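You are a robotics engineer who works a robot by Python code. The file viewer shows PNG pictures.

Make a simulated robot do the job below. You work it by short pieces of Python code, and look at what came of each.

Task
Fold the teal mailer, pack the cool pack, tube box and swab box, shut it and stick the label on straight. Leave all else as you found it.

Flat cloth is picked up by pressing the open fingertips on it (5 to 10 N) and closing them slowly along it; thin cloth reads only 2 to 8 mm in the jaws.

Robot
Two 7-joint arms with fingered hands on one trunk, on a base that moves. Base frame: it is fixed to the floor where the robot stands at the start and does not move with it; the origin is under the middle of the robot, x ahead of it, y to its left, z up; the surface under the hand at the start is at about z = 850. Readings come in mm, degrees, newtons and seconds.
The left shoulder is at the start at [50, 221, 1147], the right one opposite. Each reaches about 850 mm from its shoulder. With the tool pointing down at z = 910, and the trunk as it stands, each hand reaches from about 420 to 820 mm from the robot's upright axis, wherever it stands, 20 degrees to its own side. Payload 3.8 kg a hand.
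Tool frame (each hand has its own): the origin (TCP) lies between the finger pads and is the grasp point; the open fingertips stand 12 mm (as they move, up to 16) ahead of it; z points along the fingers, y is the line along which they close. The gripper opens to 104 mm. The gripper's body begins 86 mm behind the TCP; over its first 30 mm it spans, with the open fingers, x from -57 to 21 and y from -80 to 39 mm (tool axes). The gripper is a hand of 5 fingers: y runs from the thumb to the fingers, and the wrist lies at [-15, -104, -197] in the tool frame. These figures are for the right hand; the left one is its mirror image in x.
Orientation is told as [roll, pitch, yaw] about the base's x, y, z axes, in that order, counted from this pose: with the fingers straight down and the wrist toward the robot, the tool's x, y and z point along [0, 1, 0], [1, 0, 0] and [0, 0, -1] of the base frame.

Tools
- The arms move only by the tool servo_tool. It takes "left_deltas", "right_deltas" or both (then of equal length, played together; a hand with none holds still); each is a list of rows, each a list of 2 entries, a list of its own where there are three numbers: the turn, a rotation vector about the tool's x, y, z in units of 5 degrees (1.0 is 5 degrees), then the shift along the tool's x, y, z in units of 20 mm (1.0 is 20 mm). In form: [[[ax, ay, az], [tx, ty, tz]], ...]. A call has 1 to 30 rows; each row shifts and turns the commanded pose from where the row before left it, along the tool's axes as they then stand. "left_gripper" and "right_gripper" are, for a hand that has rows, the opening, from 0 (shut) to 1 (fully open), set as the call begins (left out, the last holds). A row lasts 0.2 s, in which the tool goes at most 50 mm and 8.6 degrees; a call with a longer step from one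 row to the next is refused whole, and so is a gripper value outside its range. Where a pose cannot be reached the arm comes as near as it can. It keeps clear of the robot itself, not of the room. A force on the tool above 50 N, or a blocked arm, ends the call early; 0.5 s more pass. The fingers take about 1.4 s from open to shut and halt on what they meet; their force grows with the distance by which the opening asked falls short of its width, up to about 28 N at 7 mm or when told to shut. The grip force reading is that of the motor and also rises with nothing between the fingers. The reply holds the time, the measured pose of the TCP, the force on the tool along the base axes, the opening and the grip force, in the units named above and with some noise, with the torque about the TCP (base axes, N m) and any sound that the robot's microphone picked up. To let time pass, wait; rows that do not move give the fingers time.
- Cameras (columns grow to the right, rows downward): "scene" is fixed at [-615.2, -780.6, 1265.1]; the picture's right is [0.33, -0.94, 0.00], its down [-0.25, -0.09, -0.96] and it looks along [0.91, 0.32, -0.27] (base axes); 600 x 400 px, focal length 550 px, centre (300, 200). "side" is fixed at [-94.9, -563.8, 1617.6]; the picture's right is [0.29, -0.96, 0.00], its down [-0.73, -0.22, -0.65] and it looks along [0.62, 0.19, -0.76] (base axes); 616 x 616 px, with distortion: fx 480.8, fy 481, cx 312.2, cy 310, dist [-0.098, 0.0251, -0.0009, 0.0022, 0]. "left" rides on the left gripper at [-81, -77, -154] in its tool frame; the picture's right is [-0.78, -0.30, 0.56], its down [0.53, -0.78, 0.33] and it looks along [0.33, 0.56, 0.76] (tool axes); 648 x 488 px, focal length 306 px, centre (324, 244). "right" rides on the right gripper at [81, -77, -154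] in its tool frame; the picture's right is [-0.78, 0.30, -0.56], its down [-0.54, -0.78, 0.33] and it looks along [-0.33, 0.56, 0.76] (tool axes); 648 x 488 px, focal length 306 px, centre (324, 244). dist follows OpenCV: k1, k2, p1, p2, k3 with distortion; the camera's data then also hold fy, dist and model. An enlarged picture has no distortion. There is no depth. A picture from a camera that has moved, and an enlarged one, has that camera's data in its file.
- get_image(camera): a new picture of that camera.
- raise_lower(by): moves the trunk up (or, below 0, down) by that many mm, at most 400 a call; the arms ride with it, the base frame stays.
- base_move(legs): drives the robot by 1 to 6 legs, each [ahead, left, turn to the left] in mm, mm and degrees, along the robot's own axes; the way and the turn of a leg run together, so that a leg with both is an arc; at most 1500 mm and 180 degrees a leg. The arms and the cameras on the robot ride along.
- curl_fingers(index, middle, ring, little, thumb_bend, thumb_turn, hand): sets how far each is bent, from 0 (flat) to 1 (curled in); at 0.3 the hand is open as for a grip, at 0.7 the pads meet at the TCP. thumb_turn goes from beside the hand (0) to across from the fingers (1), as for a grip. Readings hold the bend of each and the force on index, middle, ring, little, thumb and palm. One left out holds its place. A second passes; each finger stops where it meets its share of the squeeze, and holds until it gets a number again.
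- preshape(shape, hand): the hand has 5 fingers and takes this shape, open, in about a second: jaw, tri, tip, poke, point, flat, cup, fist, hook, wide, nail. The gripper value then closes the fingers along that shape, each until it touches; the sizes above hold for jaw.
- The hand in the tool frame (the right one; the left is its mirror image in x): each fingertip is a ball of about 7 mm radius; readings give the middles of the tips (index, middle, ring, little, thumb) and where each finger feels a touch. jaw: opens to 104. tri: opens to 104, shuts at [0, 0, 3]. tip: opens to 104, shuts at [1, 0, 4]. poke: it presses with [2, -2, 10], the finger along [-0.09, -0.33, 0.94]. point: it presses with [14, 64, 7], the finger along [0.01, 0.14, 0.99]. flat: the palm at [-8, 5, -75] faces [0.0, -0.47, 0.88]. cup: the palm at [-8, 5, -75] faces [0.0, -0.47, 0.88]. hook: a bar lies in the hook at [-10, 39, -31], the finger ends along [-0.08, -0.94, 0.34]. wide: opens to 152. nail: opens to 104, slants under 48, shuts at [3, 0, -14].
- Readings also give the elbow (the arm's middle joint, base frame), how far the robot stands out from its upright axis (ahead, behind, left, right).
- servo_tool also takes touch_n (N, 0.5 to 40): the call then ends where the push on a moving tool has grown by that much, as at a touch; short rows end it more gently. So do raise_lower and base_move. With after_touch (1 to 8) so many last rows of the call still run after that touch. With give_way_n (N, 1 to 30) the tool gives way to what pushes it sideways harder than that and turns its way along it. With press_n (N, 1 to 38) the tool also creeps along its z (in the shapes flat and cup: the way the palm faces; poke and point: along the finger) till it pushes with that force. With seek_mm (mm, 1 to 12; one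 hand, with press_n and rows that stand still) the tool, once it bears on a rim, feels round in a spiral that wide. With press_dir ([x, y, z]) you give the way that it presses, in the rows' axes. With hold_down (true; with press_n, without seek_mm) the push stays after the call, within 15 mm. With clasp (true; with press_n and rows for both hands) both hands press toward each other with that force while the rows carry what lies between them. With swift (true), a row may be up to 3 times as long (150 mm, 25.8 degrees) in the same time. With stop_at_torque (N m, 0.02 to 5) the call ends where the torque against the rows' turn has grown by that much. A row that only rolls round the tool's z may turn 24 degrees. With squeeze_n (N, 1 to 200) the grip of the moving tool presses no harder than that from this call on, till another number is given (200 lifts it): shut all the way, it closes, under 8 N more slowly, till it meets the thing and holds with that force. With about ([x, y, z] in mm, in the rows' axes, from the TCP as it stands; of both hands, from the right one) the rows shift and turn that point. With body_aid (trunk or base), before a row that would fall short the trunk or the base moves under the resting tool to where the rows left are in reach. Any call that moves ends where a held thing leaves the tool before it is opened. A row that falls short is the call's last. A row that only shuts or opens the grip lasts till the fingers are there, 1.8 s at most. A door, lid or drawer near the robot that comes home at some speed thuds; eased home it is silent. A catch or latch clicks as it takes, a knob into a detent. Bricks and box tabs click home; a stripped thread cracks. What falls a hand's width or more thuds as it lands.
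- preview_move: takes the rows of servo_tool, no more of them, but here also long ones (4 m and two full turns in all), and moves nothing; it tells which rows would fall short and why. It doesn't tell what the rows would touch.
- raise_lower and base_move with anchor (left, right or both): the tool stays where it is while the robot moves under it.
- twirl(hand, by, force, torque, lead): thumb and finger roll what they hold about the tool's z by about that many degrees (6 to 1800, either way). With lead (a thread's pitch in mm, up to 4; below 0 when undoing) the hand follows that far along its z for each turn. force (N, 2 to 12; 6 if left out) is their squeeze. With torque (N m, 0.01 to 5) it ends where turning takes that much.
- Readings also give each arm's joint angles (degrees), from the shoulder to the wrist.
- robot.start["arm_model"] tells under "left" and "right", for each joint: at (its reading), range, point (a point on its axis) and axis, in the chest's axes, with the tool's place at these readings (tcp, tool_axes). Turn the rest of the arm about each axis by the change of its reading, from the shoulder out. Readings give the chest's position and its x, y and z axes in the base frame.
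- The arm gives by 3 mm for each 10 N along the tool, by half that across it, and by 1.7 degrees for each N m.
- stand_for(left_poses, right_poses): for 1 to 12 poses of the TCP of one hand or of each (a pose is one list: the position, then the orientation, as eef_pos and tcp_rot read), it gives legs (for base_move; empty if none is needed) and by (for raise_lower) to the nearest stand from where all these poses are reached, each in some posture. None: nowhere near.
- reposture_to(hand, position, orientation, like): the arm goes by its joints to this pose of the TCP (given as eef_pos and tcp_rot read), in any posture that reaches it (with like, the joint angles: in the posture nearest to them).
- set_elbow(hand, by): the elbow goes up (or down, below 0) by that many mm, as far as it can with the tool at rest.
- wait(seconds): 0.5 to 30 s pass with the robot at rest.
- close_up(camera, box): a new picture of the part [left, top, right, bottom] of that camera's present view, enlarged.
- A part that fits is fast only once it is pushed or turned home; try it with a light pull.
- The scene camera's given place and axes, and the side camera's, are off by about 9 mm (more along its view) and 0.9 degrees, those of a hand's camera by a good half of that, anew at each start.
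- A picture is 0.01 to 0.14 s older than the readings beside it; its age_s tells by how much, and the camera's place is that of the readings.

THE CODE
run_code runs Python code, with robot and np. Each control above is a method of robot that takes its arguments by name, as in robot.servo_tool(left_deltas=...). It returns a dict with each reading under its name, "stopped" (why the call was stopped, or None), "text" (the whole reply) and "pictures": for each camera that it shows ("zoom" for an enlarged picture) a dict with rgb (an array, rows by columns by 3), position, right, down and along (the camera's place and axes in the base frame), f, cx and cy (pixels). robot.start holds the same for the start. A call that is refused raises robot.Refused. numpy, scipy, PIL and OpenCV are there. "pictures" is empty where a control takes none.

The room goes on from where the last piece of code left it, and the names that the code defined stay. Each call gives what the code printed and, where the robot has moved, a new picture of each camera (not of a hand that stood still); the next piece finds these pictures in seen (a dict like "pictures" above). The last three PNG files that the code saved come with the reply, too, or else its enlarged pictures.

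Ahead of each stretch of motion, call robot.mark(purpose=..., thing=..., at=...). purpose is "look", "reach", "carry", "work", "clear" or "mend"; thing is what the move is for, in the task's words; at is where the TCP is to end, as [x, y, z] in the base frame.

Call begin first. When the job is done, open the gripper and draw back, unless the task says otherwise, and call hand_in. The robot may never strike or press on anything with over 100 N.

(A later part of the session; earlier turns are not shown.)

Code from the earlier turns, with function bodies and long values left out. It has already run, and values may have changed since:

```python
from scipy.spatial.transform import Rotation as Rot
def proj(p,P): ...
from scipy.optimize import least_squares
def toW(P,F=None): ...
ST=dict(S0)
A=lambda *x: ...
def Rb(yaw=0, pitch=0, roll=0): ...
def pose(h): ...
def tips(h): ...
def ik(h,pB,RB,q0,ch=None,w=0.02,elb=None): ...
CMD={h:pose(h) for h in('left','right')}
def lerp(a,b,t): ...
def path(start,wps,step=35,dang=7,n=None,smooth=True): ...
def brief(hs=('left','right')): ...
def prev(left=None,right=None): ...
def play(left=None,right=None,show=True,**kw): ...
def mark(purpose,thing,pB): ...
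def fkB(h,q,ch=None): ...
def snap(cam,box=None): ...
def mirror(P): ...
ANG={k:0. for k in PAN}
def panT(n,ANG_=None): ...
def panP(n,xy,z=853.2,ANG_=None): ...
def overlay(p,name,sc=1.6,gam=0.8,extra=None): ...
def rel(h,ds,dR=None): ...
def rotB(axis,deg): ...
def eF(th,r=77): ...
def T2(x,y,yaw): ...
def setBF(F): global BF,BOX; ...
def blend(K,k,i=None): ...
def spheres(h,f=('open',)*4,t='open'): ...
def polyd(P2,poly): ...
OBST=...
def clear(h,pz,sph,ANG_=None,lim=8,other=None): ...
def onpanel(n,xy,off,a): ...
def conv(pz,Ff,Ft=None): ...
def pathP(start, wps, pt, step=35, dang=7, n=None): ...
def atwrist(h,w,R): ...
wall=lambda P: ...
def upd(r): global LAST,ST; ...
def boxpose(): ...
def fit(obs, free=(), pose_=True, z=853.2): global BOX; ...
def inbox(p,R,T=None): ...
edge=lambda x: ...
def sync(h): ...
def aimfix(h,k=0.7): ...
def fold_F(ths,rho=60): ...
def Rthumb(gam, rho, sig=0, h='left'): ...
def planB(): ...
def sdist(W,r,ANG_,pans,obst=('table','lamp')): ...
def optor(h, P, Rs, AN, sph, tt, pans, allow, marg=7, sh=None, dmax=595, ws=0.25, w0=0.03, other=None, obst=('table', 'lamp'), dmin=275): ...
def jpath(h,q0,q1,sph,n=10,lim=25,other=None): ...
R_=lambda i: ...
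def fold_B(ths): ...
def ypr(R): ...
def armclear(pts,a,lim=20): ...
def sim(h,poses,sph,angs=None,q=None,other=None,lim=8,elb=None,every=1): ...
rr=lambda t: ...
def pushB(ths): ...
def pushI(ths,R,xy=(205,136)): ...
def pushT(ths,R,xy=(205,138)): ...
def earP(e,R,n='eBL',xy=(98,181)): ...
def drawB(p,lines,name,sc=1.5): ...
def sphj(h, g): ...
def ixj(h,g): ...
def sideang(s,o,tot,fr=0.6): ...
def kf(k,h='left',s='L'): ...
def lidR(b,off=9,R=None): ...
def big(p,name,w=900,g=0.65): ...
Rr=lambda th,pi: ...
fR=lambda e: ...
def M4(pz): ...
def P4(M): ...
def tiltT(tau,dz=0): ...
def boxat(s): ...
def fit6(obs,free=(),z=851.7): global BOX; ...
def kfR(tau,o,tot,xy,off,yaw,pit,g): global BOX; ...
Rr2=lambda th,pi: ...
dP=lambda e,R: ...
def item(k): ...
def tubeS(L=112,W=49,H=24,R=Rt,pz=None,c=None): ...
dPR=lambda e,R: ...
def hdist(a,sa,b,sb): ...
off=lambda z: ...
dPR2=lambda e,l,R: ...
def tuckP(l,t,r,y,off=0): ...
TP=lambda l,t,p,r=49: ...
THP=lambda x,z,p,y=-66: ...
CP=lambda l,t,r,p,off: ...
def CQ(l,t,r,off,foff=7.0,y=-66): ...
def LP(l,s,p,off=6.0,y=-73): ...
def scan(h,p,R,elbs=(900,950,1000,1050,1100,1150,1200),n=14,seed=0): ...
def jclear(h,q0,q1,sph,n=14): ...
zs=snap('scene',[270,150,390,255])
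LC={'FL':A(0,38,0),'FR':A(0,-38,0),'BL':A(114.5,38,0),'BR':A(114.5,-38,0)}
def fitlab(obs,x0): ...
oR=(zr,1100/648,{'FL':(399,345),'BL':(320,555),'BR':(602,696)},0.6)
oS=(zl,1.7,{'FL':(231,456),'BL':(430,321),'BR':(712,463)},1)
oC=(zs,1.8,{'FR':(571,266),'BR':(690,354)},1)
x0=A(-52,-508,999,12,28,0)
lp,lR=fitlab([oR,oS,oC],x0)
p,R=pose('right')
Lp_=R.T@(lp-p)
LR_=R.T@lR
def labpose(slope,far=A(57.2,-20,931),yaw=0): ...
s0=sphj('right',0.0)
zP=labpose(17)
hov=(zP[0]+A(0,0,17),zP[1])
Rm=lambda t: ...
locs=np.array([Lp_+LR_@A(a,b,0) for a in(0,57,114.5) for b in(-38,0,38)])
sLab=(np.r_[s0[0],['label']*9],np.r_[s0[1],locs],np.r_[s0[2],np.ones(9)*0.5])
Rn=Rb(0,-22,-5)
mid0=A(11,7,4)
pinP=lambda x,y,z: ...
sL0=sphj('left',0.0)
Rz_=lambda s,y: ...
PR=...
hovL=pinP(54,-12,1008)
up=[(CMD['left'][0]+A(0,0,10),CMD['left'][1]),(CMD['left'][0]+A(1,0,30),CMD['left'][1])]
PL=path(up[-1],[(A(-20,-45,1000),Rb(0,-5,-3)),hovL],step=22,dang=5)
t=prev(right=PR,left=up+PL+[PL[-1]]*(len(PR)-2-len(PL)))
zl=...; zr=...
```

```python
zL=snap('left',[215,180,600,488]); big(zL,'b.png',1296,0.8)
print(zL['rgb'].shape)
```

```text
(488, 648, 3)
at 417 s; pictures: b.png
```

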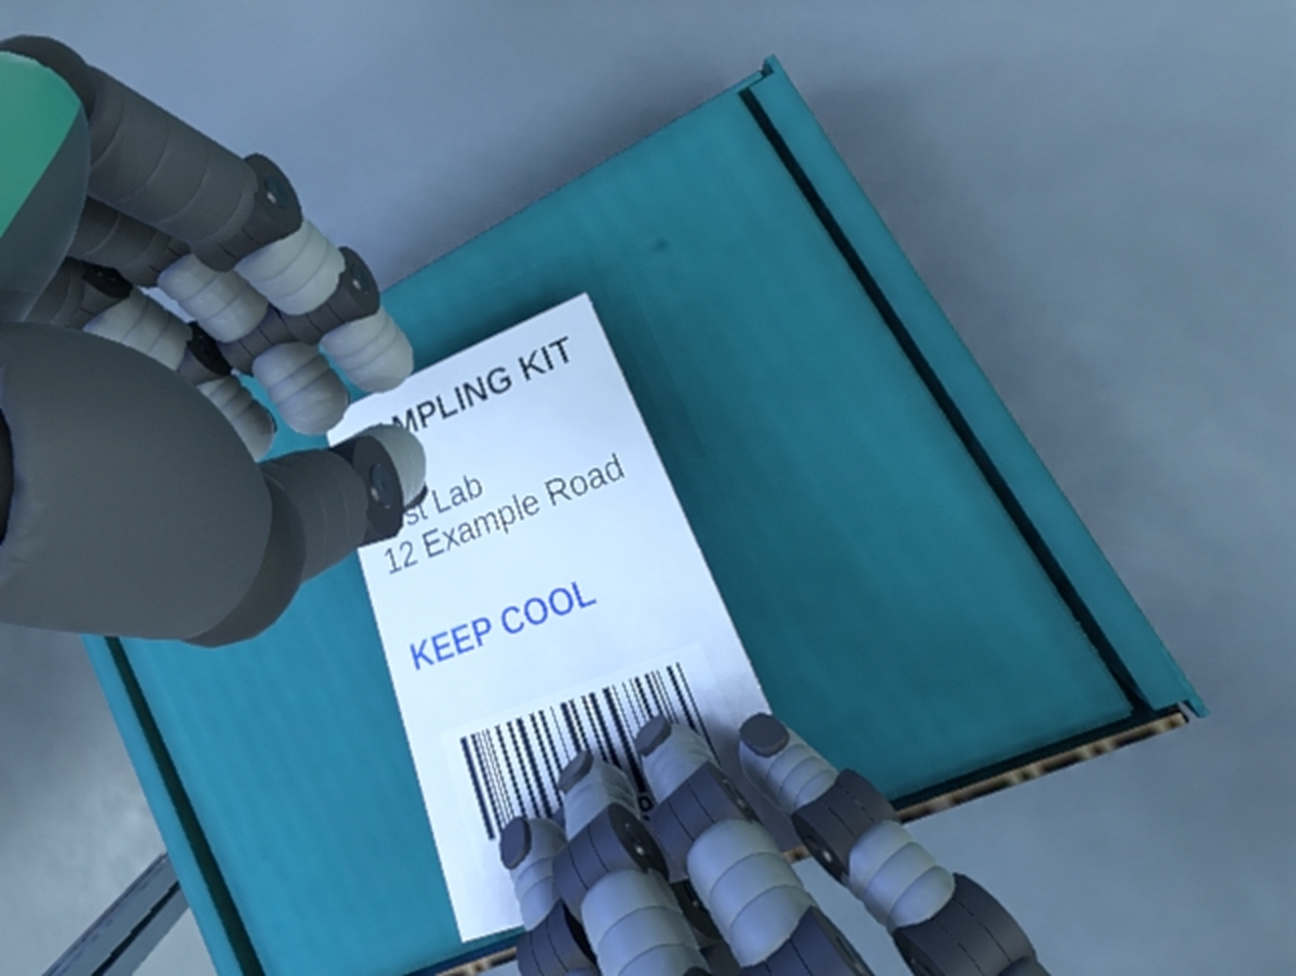

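```python
def lineres(p,s,P0,P1,uvs,M=np.eye(4)):
    ab=proj(p,toW(np.array([P0,P1],float)@M[:3,:3].T+M[:3,3]))*s; d=ab[1]-ab[0]; n=A(-d[1],d[0])/np.linalg.norm(d)
    return [(np.array(u)-ab[0])@n for u in uvs]
def ptres(p,s,P,uv,M=np.eye(4)): return list(proj(p,toW(np.array(P,float)@M[:3,:3].T+M[:3,3]))[0]*s-np.array(uv))
def M3(x): 
    M=T2(*x[:3]); M[2,3]=x[3] if len(x)>3 else 0; return M
def fitbox(p,s,lines,pts):
    def f(x):
        M=M3(x); o=[]
        for a,b,u in lines: o+=lineres(p,s,a,b,u,M)
        for a,u in pts: o+=ptres(p,s,a,u,M)
        return np.r_[o,0.5*x[3]]
    r_=least_squares(f,A(1,1,0.5,0.5)); print('box',r_.x.round(2),'res',r_.fun.round(1)); return M3(r_.x)
zt=931
ML=fitbox(zL,2,[((83,-128,zt),(-83,-128,zt),[(773,56),(1209,713)]),((83,128,zt),(-83,128,zt),[(83,635),(218,974)]),((83.5,-100,928.5),(83.5,100,928.5),[(385,291),(740,80)]),((-82,-123,929),(-82,123,929),[(1186,717),(900,817),(450,969)]),((80,-116.5,928),(-80,-116.5,926),[(738,93),(1133,708)])],[])
sS_=1200/616
MS=fitbox(zl,sS_,[],[((-82,-123.5,929),(603,807)),((-83.5,-126.5,851.7),(660,995)),((83.5,-126.5,851.7),(1049,730)),((83.5,-126.5,930),(1023,546)),((83.5,126.5,930),(521,245)),((-83.5,126.5,930),(116,469))])
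def fitlab2(x0,useR=True):
    def f(x):
        R=Rot.from_euler('ZYX',x[3:],degrees=True).as_matrix(); C={k:x[:3]+R@v for k,v in LC.items()}
        o=ptres(zL,2,C['BR'],(586,292),ML)+ptres(zL,2,C['FL'],(462,942),ML)+lineres(zL,2,C['FL'],C['BL'],[(327,431),(359,548)],ML)+lineres(zL,2,C['FR'],C['BR'],[(768,711)],ML)+lineres(zL,2,C['BL'],C['BR'],[(412,374),(349,405)],ML)
        o+=ptres(zl,sS_,C['BL'],(662,360),MS)+ptres(zl,sS_,C['BR'],(805,460),MS)+ptres(zl,sS_,C['FR'],(495,520),MS)
        if useR:
            for k,uv in(('FL',(586,461)),('BL',(520,687)),('BR',(805,833))): o+=list(0.3*np.array(ptres(zr,2,C[k],uv)))
        return np.array(o)
    s=least_squares(f,x0); R=Rot.from_euler('ZYX',s.x[3:],degrees=True).as_matrix()
    print('label',s.x.round(1),'res',s.fun.round()); print({k:(s.x[:3]+R@v).round(1) for k,v in LC.items()}); return s.x[:3],R
lp,lR=fitlab2(A(-52,-20,982,0,17,0),False)
lp2,lR2=fitlab2(A(-52,-20,982,0,17,0),True)
```

```text
box [ 0.3 -1.5 -0.4 -3.6] res [ 1.5 -1.2 -0.8  0.9 -2.   1.3 -0.8 -1.3  2.9  0.4 -0.5 -1.8]
box [ 3.3  6.  -0.1 -5. ] res [ 2.6  1.7 -0.8  3.4 -1.1 -1.3 -2.3 -3.   2.9  0.1 -1.4 -1.3 -2.5]
label [-51.3 -16.7 985.2  -2.9  19.3   1.5] res [-0.  4.  0. -4. -1.  0. -1. -3. -1.  0. -4.  0.  0.  0. -2.]
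{'FL': array([-49. ,  21.2, 986.1]), 'FR': array([-53.5, -54.7, 984.3]), 'BL': array([ 58.9,  15.7, 948.2]), 'BR': array([ 54.4, -60.1, 946.4])}
label [-51.5 -16.8 985.3  -3.1  19.    1.2] res [ 1.  3.  1. -4. -1. -0. -2. -2. -1.  1. -4.  1. -1. -0. -2. -3. -3. -3. -1. -4.  1.]
{'FL': array([-49.2,  21.1, 986. ]), 'FR': array([-53.7, -54.8, 984.5]), 'BL': array([ 58.9,  15.3, 948.7]), 'BR': array([ 54.3, -60.6, 947.2])}
at 417 s; pictures: none, as the robot has not moved
```

```python
far=lp2+lR2@A(114.5,0,0); print(far)
dR_=rotB((0,0,1),3.0)@Rot.from_rotvec(np.radians(-1.2)*lR2[:,0]).as_matrix()
p0,R0_=CMD['right']; tgt=A(57.0,-20,far[2]-14)
z=(tgt+dR_@(p0-far),dR_@R0_); print(z[0],ypr(z[1]))
r=play(right=path(CMD['right'],[z],n=3))
zl=snap('side',[105,160,265,300]); big(zl,'a.png',1200,0.7)
zL=snap('left',[215,180,600,488]); big(zL,'b.png',1296,0.8)
zr=snap('right',[130,150,480,412]); big(zr,'c.png',1296,0.7)
```

```text
[ 56.6 -22.7 947.9]
[-44.  -14.2 965.4] [27.1 73.3 -3.8]
right p [-44.5 -13.5 967.4] ypr [26.4 73.3 -2.8] err [-0.5  0.6  2. ] 0.4 F [-0.7  0.1  0.4] w 0.0 ff [6.8, 1.0, 1.5, 0.0, 9.3, 0.0]
   q [109.8, 29.8, -105.5, 129.9, 146.9, 78.5, -73.3] elbow [-226.2 -439.7  996.5]
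  > right_touch: [[6.8, 0.1, 2.4], [-10.0, -2.0, 3.1], [-27.4, -3.8, -1.2], -, [-0.8, -1.7, 2.0]]
  > right joints allow a turn about the tool's z of: [110.0, -240.0]
at 419 s; pictures: scene, right, side, a.png, b.png, c.png
```

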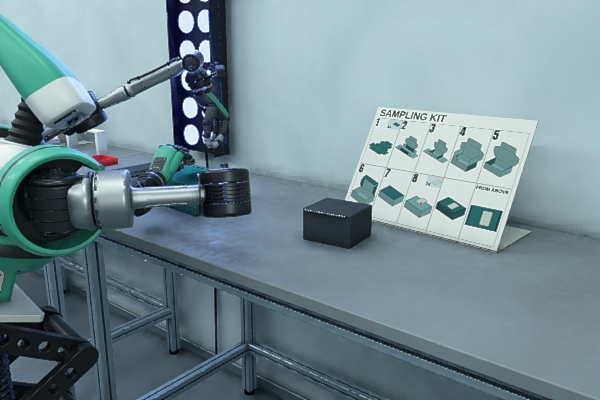

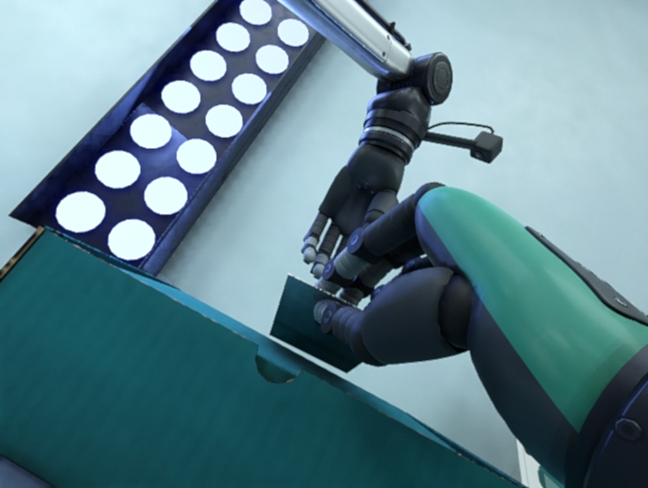

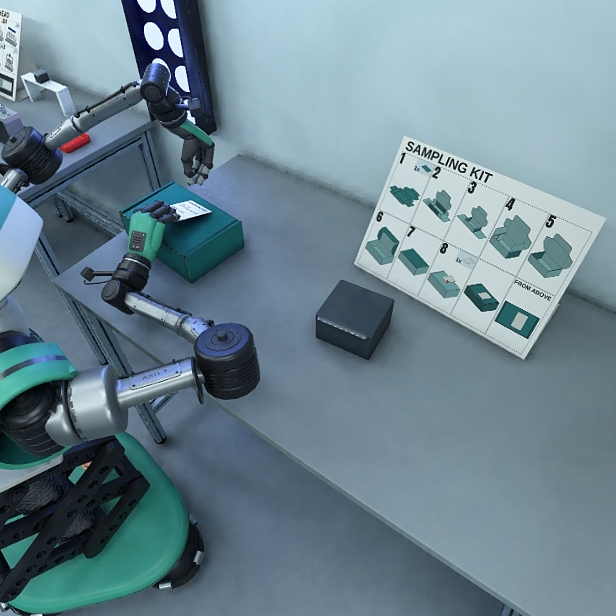

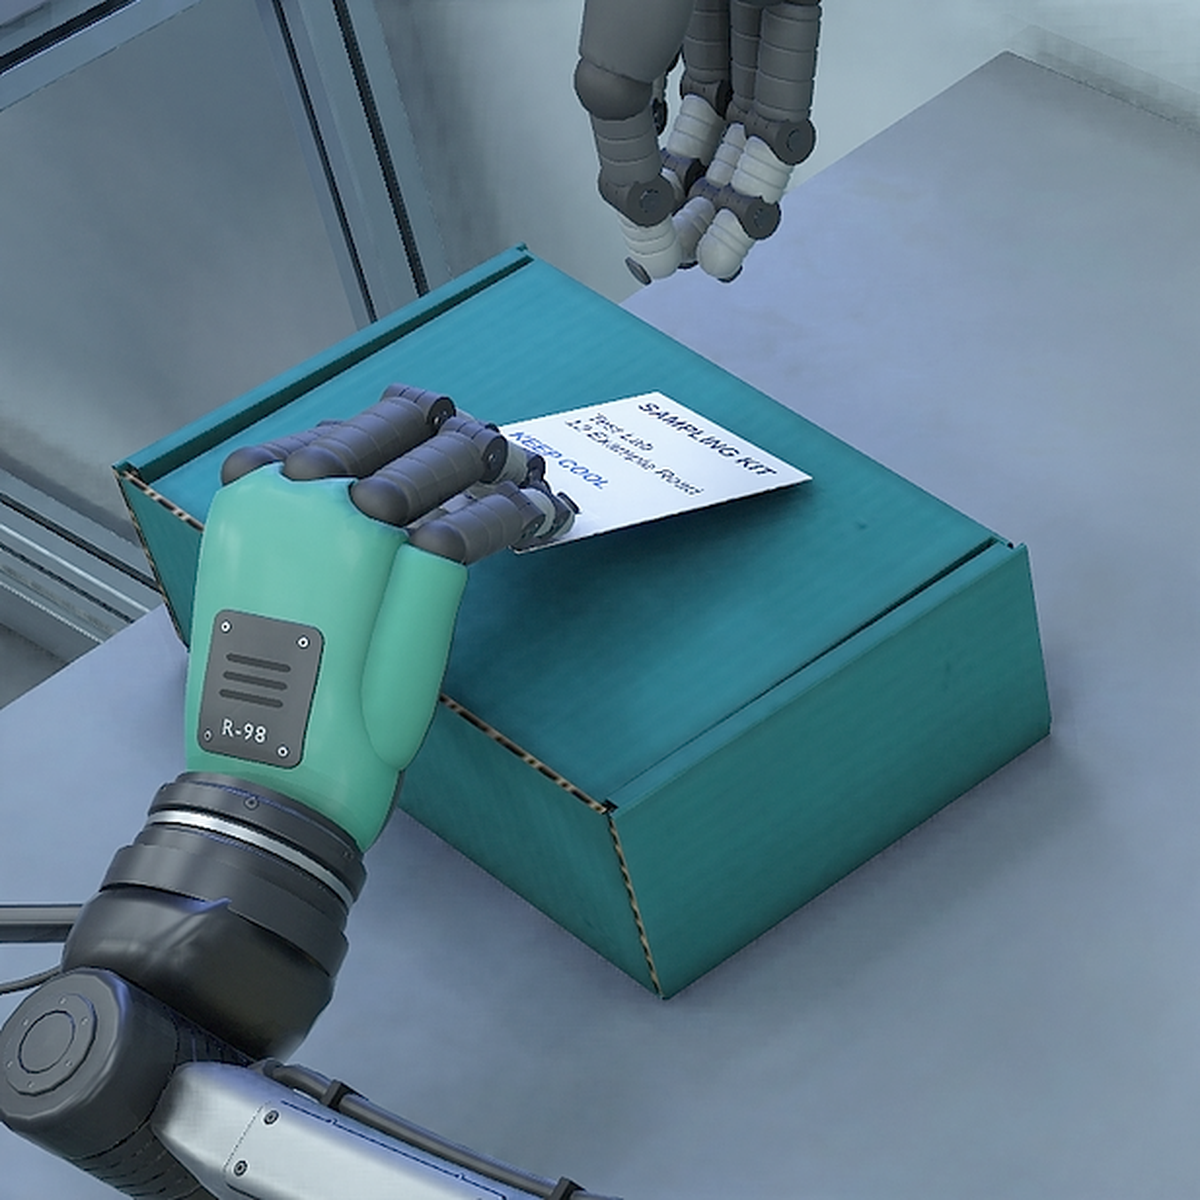

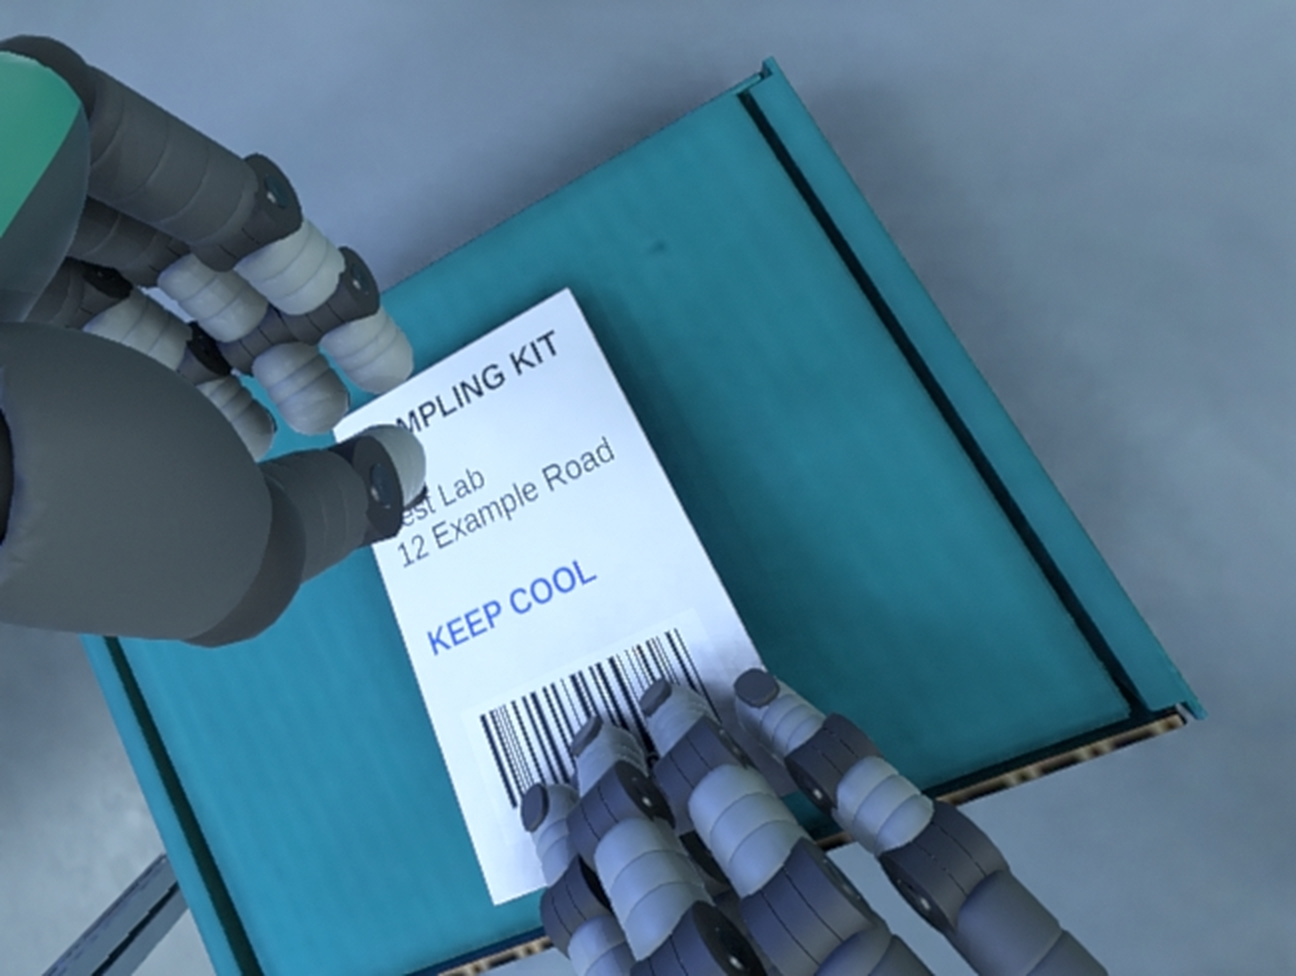

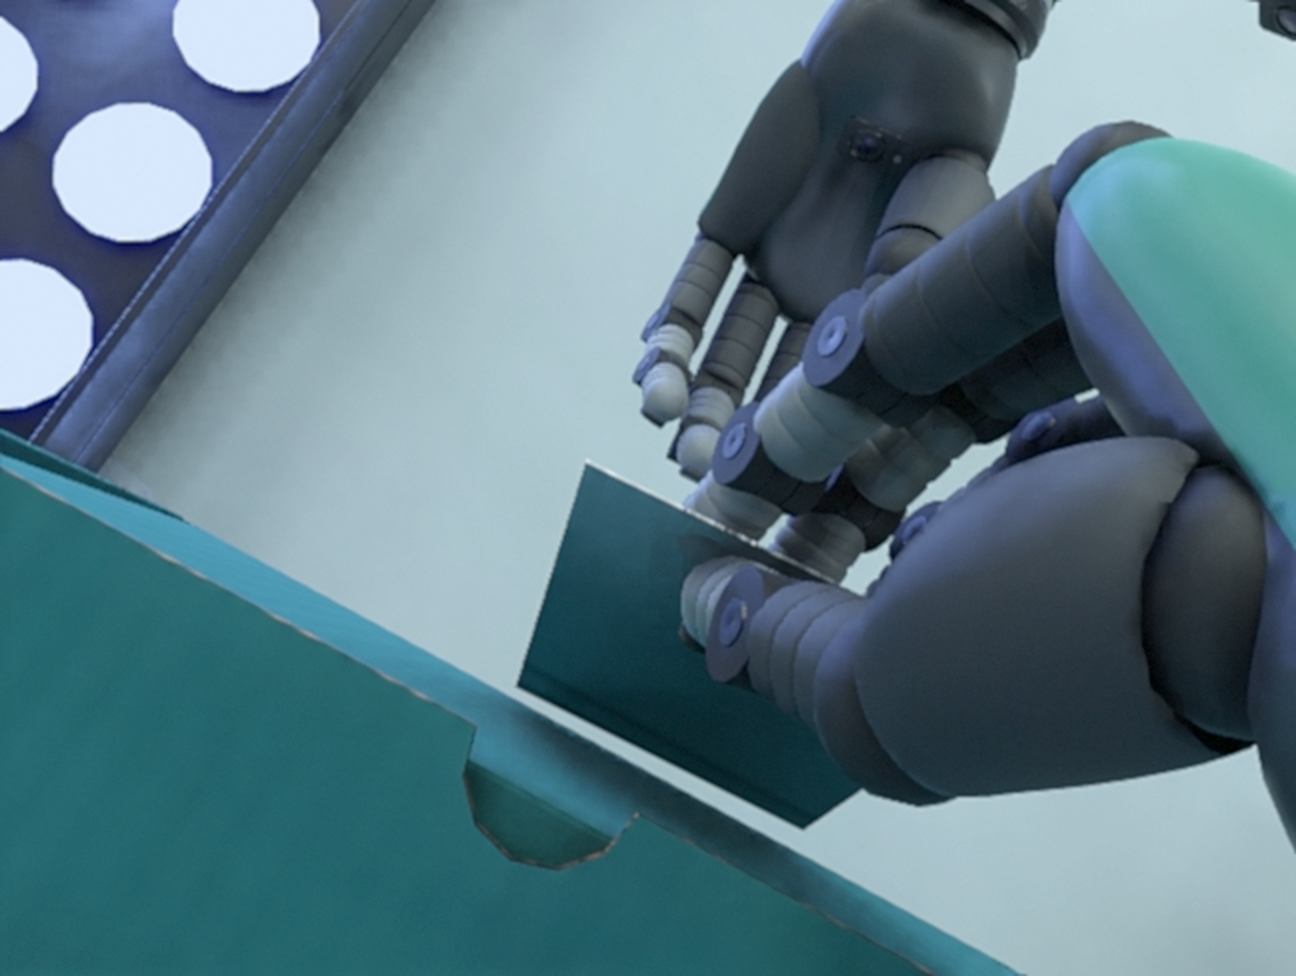

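```python
ML=fitbox(zL,2,[((83,-128,zt),(-83,-128,zt),[(772,58),(1207,716)]),((83,128,zt),(-83,128,zt),[(82,635),(217,974)]),((83.5,-100,928.5),(83.5,100,928.5),[(385,293),(738,82)]),((-82,-123,929),(-82,123,929),[(1184,719),(950,799),(450,972)]),((80,-116.5,928),(-80,-116.5,926),[(736,95),(1131,710)])],[])
def fitlab3(x0,oL,lL,oS_,oR_):
    def f(x):
        R=Rot.from_euler('ZYX',x[3:],degrees=True).as_matrix(); C={k:x[:3]+R@v for k,v in LC.items()}; o=[]
        for k,uv in oL.items(): o+=ptres(zL,2,C[k],uv,ML)
        for a,b,u in lL: o+=lineres(zL,2,C[a],C[b],u,ML)
        for k,uv in oS_.items(): o+=ptres(zl,sS_,C[k],uv,MS)
        for k,uv in oR_.items(): o+=list(0.3*np.array(ptres(zr,2,C[k],uv)))
        return np.array(o)
    s=least_squares(f,x0); R=Rot.from_euler('ZYX',s.x[3:],degrees=True).as_matrix()
    print('label',s.x.round(1),'res',s.fun.round()); print({k:(s.x[:3]+R@v).round(1) for k,v in LC.items()}); return s.x[:3],R
a=(A(-52,-20,972,0,19,0),{'BR':(568,288),'FL':(495,905)},[('FL','BL',[(333,431),(373,545)]),('FR','BR',[(765,668)]),('BL','BR',[(411,375),(349,410)])],{'BL':(657,391),'BR':(812,479),'FR':(520,553)})
fitlab3(*a,{})
lp2,lR2=fitlab3(*a,{'FL':(586,461),'BL':(517,685),'BR':(804,828)})
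print(lp2+lR2@A(114.5,0,0)); print(fkB('right',np.array(ST['right_joint angles']))[2][5],clear('right',pose('right'),s0,ANG,30,None))
```

```text
box [ 0.  -1.1 -0.3 -3.6] res [ 0.5 -0.6 -1.   0.9 -2.3  1.7 -1.2  0.3  1.5  0.4 -0.2 -1.8]
label [-50.4 -19.6 971.1   0.9  18.6   0.4] res [-0.  2. -1. -4. -1.  0.  0. -4. -4.  1. -4.  0. -0.  1. -1.]
{'FL': array([-50.9,  18.4, 971.4]), 'FR': array([-49.8, -57.6, 970.9]), 'BL': array([ 57.6,  20.2, 934.8]), 'BR': array([ 58.7, -55.8, 934.4])}
label [-50.6 -19.7 971.2   0.8  18.4   0.1] res [ 1.  1.  0. -4. -2. -1. -0. -4. -4.  2. -5.  1. -2.  1. -1. -2. -3. -2. -2. -4.  1.]
{'FL': array([-51.1,  18.3, 971.2]), 'FR': array([-50.1, -57.7, 971.2]), 'BL': array([ 57.6,  19.8, 935.2]), 'BR': array([ 58.6, -56.2, 935.1])}
[ 58.1 -18.2 935.1]
[-238.8 -115.7  926. ] t0~F-:20 t1~F-:18 t2~F+:22 t0~lid-:23 t1~lid-:19 t2~lid-:21 t0~tuck-:24 t1~tuck+:21 t2~tuck+:23 wrist~table:27
at 419 s; pictures: none, as the robot has not moved
```

```python
far=lp2+lR2@A(114.5,0,0); dR_=rotB((0,0,1),-0.7); p0,R0_=CMD['right']
z=(A(56.6,-19.8,far[2]-9.5)+dR_@(p0-far),dR_@R0_)
Rn=Rb(0,-26,-5); eL=pose('left')[0]-CMD['left'][0]; midM=np.array(ST['left_fingertips'][1]); print(eL,midM)
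pinQ=lambda x,y,zz:(A(x,y,zz)-Rn@midM-eL,Rn)
PL=path(CMD['left'],[pinQ(51,-19,950)],n=4)
mark('work','label',z[0])
r=play(right=path(CMD['right'],[z],n=3),left=PL)
print(tips('left'))
zr=snap('right',[180,200,430,390]); big(zr,'c.png',1100,0.7)
zl=snap('side',[105,160,265,300]); big(zl,'a.png',1200,0.7)
pL=snap('left',[150,150,600,488]); big(pL,'b.png',1296,0.8)
```

```text
[-1.2 -1.9 -4.7] [11.2 10.1  3.6]
left p [ 44.7 -31.  958.2] ypr [  0.  -26.1  -4.6] err [-0.4 -3.1 -5. ] 0.4 F [ 0.1 -0.2 -0.8] w 6.2 ff [0.1, 0.0, 0.1, 0.1, 0.1, 0.0]
   q [122.3, 25.1, -79.3, 69.7, 89.9, -99.4, 51.7] elbow [-181.2  220.8 1073.2]
right p [-46.3 -14.7 956.7] ypr [25.1 73.2 -2.7] err [-0.8 -0.3  0.8] 0.4 F [1.1 0.8 0.1] w 0.0 ff [6.9, 1.0, 1.5, 0.1, 9.2, 0.1]
   q [109.6, 28.8, -107.0, 129.9, 146.0, 81.0, -73.2] elbow [-225.2 -432.7  994.5]
  > right_touch: [[7.1, -0.1, 2.6], [-10.2, -2.6, 4.1], [-27.5, -4.6, -1.0], -, [-1.0, -2.2, 1.5]]
  > left joints allow a turn about the tool's z of: [90.0, -60.0]
  > right joints allow a turn about the tool's z of: [110.0, -240.0]
[[ 52.5 -37.7 950.3]
 [ 51.8 -20.1 949.7]
 [ 53.5  -4.6 952.4]
 [ 59.4  12.6 960.6]
 [ 33.9 -31.4 960.1]]
at 420 s; pictures: scene, right, left, side, c.png, a.png, b.png
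```

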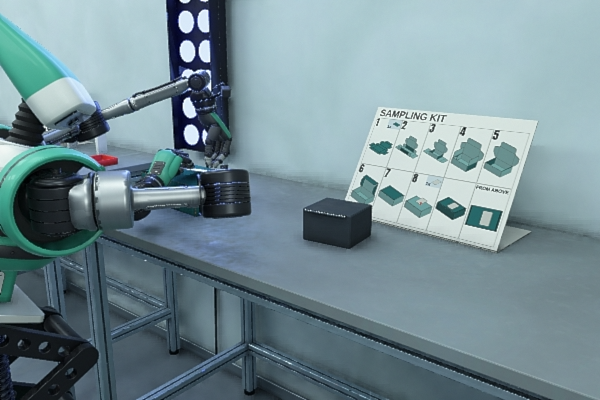

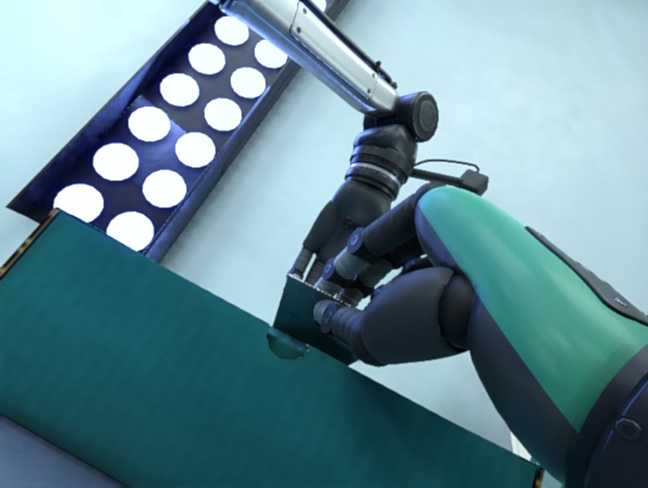

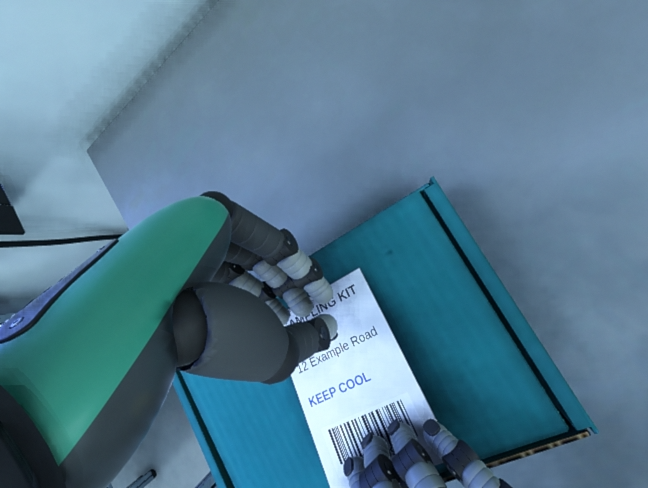

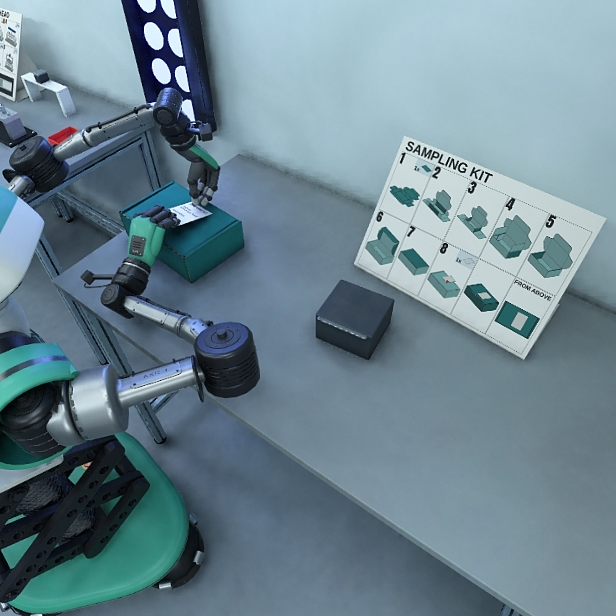

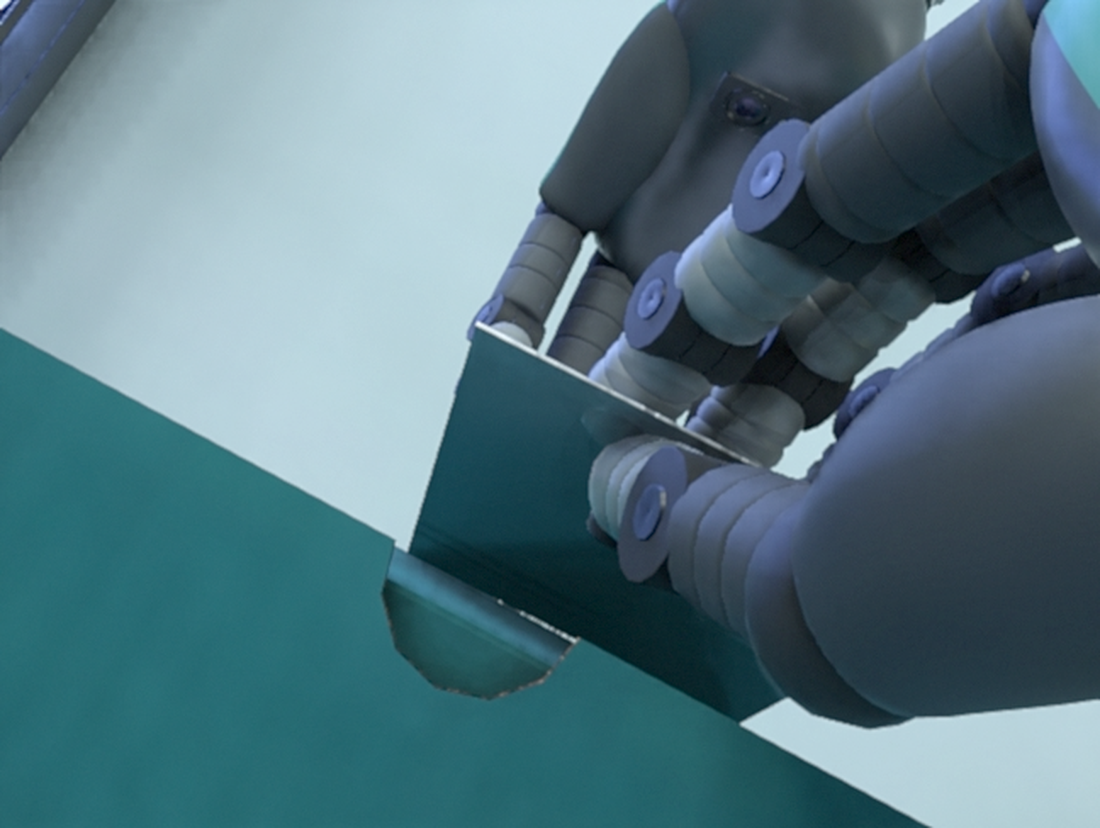

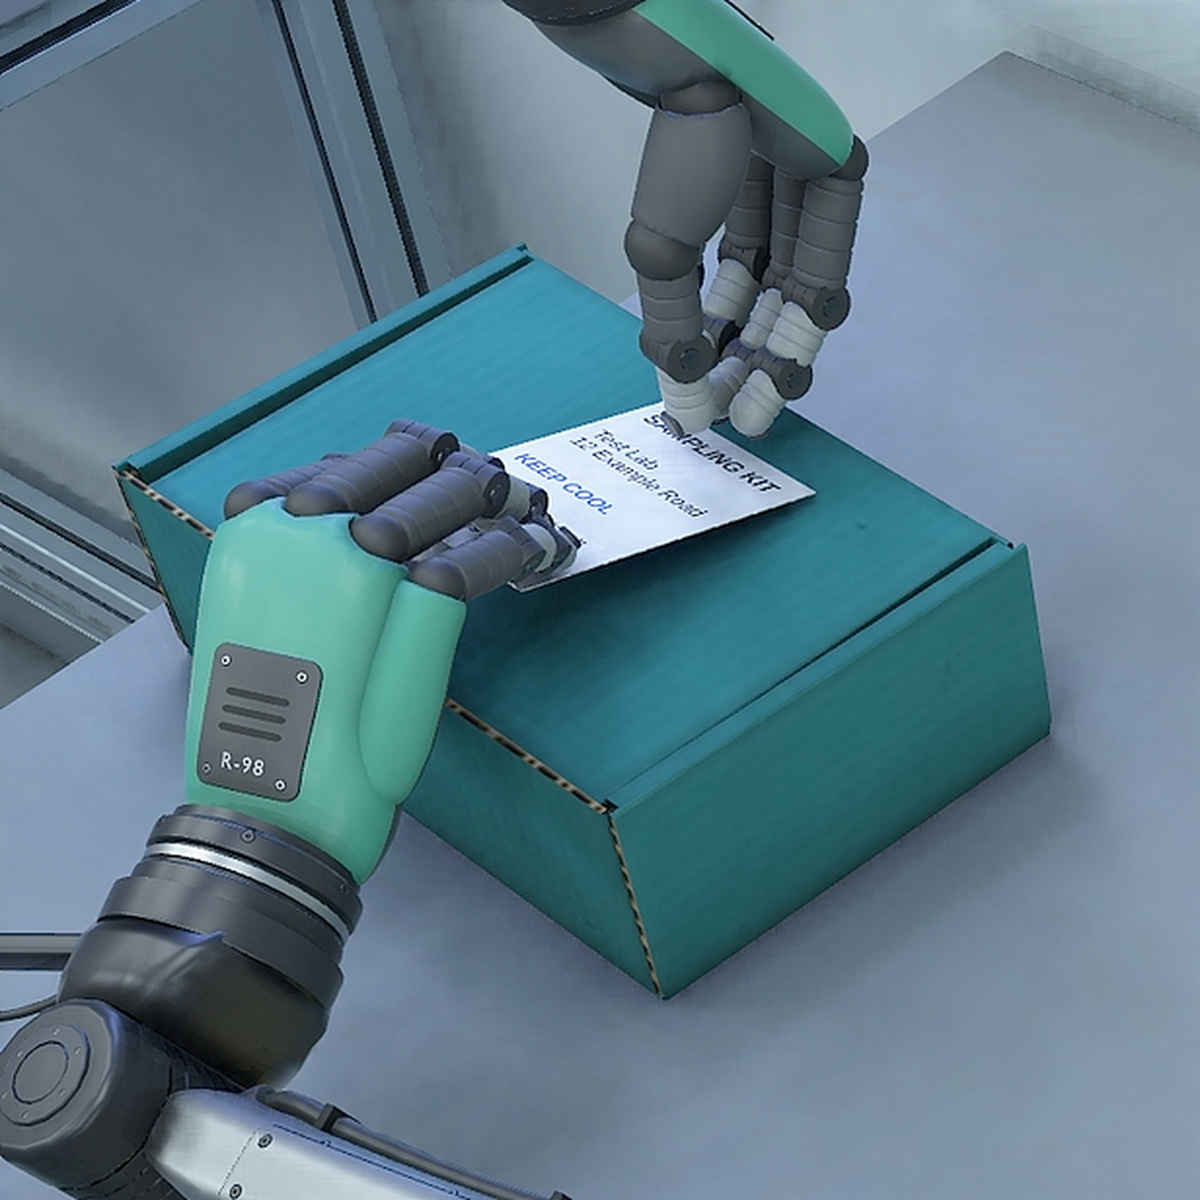

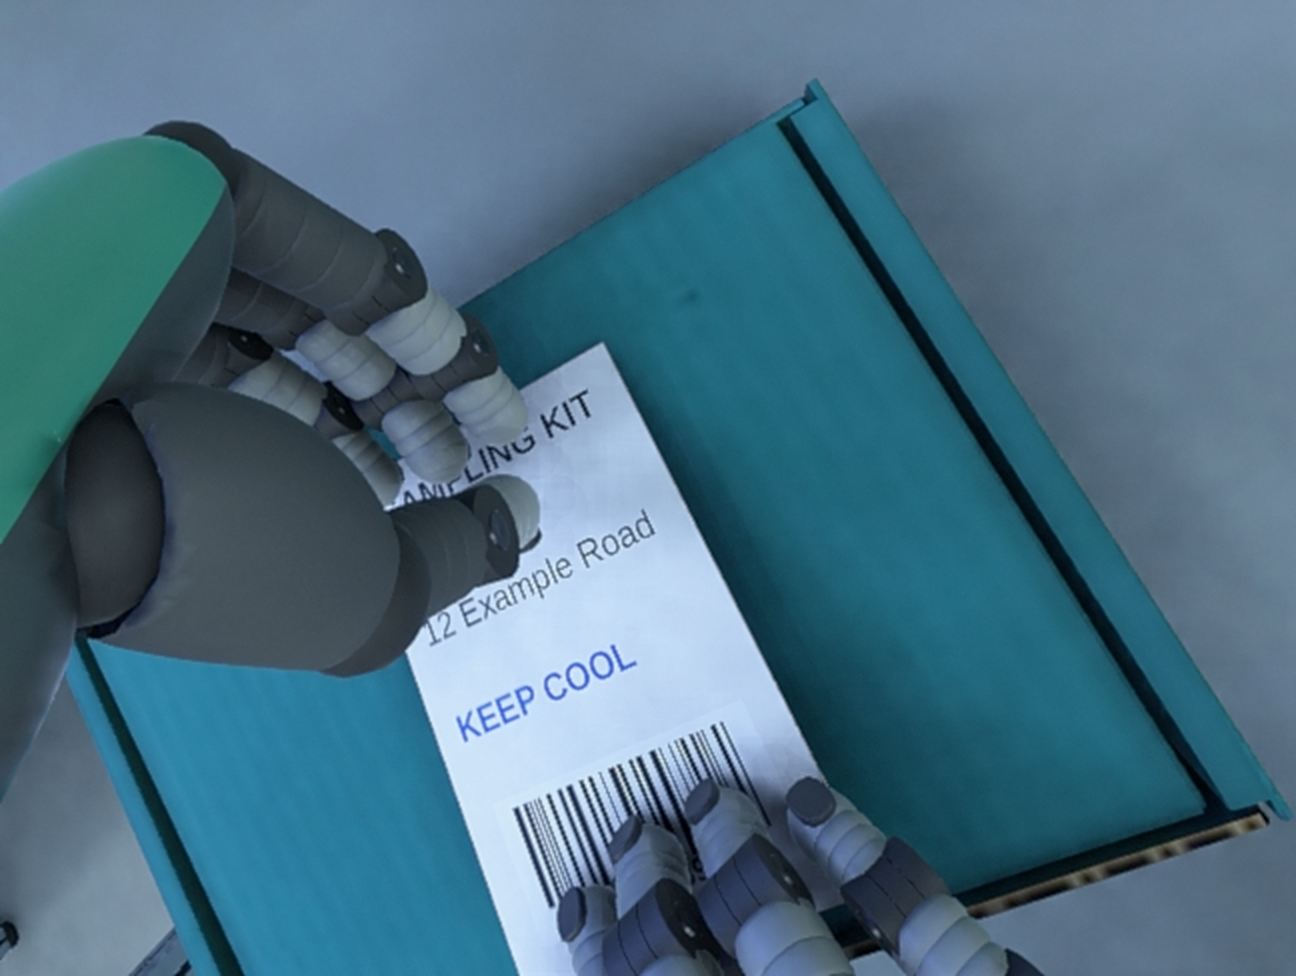

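```python
zL=pL
ML=fitbox(zL,2,[((83,-128,zt),(-83,-128,zt),[(817,80),(1293,816)]),((83,128,zt),(-83,128,zt),[(65,678),(199,974)]),((83.5,-100,928.5),(83.5,100,928.5),[(460,306),(778,111)]),((-82,-123,929),(-82,123,929),[(1265,818),(975,911),(850,951)]),((80,-116.5,928),(-80,-116.5,926),[(777,124),(1205,811)])],[])
a=(A(-52,-20,961,0,17,0),{'BR':(604,343)},[('FL','BL',[(406,655),(518,974)]),('FR','BR',[(824,778)]),('BL','BR',[(522,387),(398,459)])],{'BR':(817,493),'FR':(521,592)})
lp2,lR2=fitlab3(*a,{})
if abs(Rot.from_matrix(lR2).as_euler('ZYX',degrees=True)[0])<1.3:
    play(left=rel('left',[(-0.7,0,-6)]),show=False)
    r=play(left=rel('left',[(0,0,-2*k) for k in range(1,7)]),touch_n=1.8)
    brief(('right',)); print(tips('left'))
    zl=snap('side',[105,160,265,300]); big(zl,'a.png',1200,0.7)
```

```text
box [-0.7 -0.8 -0.3 -2.4] res [-0.6 -1.9  2.7 -2.5 -0.4 -0.1  0.5 -0.  -0.2 -0.6  3.  -1.2]
label [-53.2 -20.6 959.4   0.   13.8   1.8] res [ 1.  0. -0.  0.  1. -2.  1.  1. -1.  2.  0.]
{'FL': array([-52.9,  17.4, 960.6]), 'FR': array([-53.5, -58.6, 958.3]), 'BL': array([ 58.3,  17.4, 933.2]), 'BR': array([ 57.7, -58.5, 930.9])}
STOPPED: stopped in row 6 (left hand): the force on the tool changed by as much as was asked; the commanded pose now lies on the row's line, as far along as the tool got
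left p [ 45.3 -27.8 946.6] ypr [ -0.1 -26.   -4.7] err [0. 0. 0.] 0.0 F [ 0.5 -0.2  0.8] w 4.6 ff [0.6, 0.5, 0.0, 0.1, 0.1, 0.0]
   q [121.0, 26.1, -79.4, 71.2, 89.1, -98.4, 52.0] elbow [-179.5  225.3 1061.8]
  > left_touch: [[-0.9, 11.1, 12.4], [15.4, 6.7, 12.1], -, -, -]
  > right_touch: [[7.2, -0.1, 3.0], [-10.3, -2.0, 3.9], [-26.3, -4.0, -1.8], -, [-0.3, -2.5, 2.2]]
  > left joints allow a turn about the tool's z of: [100.0, -60.0]
  > stopped in row 6 (left hand): the force on the tool changed by as much as was asked; the commanded pose now lies on the row's line, as far along as the tool got
right p [-46.7 -14.4 956.8] ypr [25.1 73.3 -2.5] err [-1.2  0.1  0.9] 0.4 F [ 0.2 -0.2 -0.4] w 0.0 ff [7.4, 0.8, 0.8, 0.1, 9.1, 0.0]
   q [109.6, 28.7, -107.0, 129.9, 146.0, 81.1, -73.1] elbow [-225.2 -432.7  994.5]
  > left_touch: [[-0.9, 11.1, 12.4], [15.4, 6.7, 12.1], -, -, -]
  > right_touch: [[7.2, -0.1, 3.0], [-10.3, -2.0, 3.9], [-26.3, -4.0, -1.8], -, [-0.3, -2.5, 2.2]]
  > left joints allow a turn about the tool's z of: [100.0, -60.0]
  > stopped in row 6 (left hand): the force on the tool changed by as much as was asked; the commanded pose now lies on the row's line, as far along as the tool got
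[[ 53.2 -34.5 938.7]
 [ 52.4 -16.9 938.1]
 [ 54.1  -1.4 940.8]
 [ 60.1  15.9 948.9]
 [ 34.5 -28.1 948.4]]
at 422 s; pictures: scene, left, side, a.png
```

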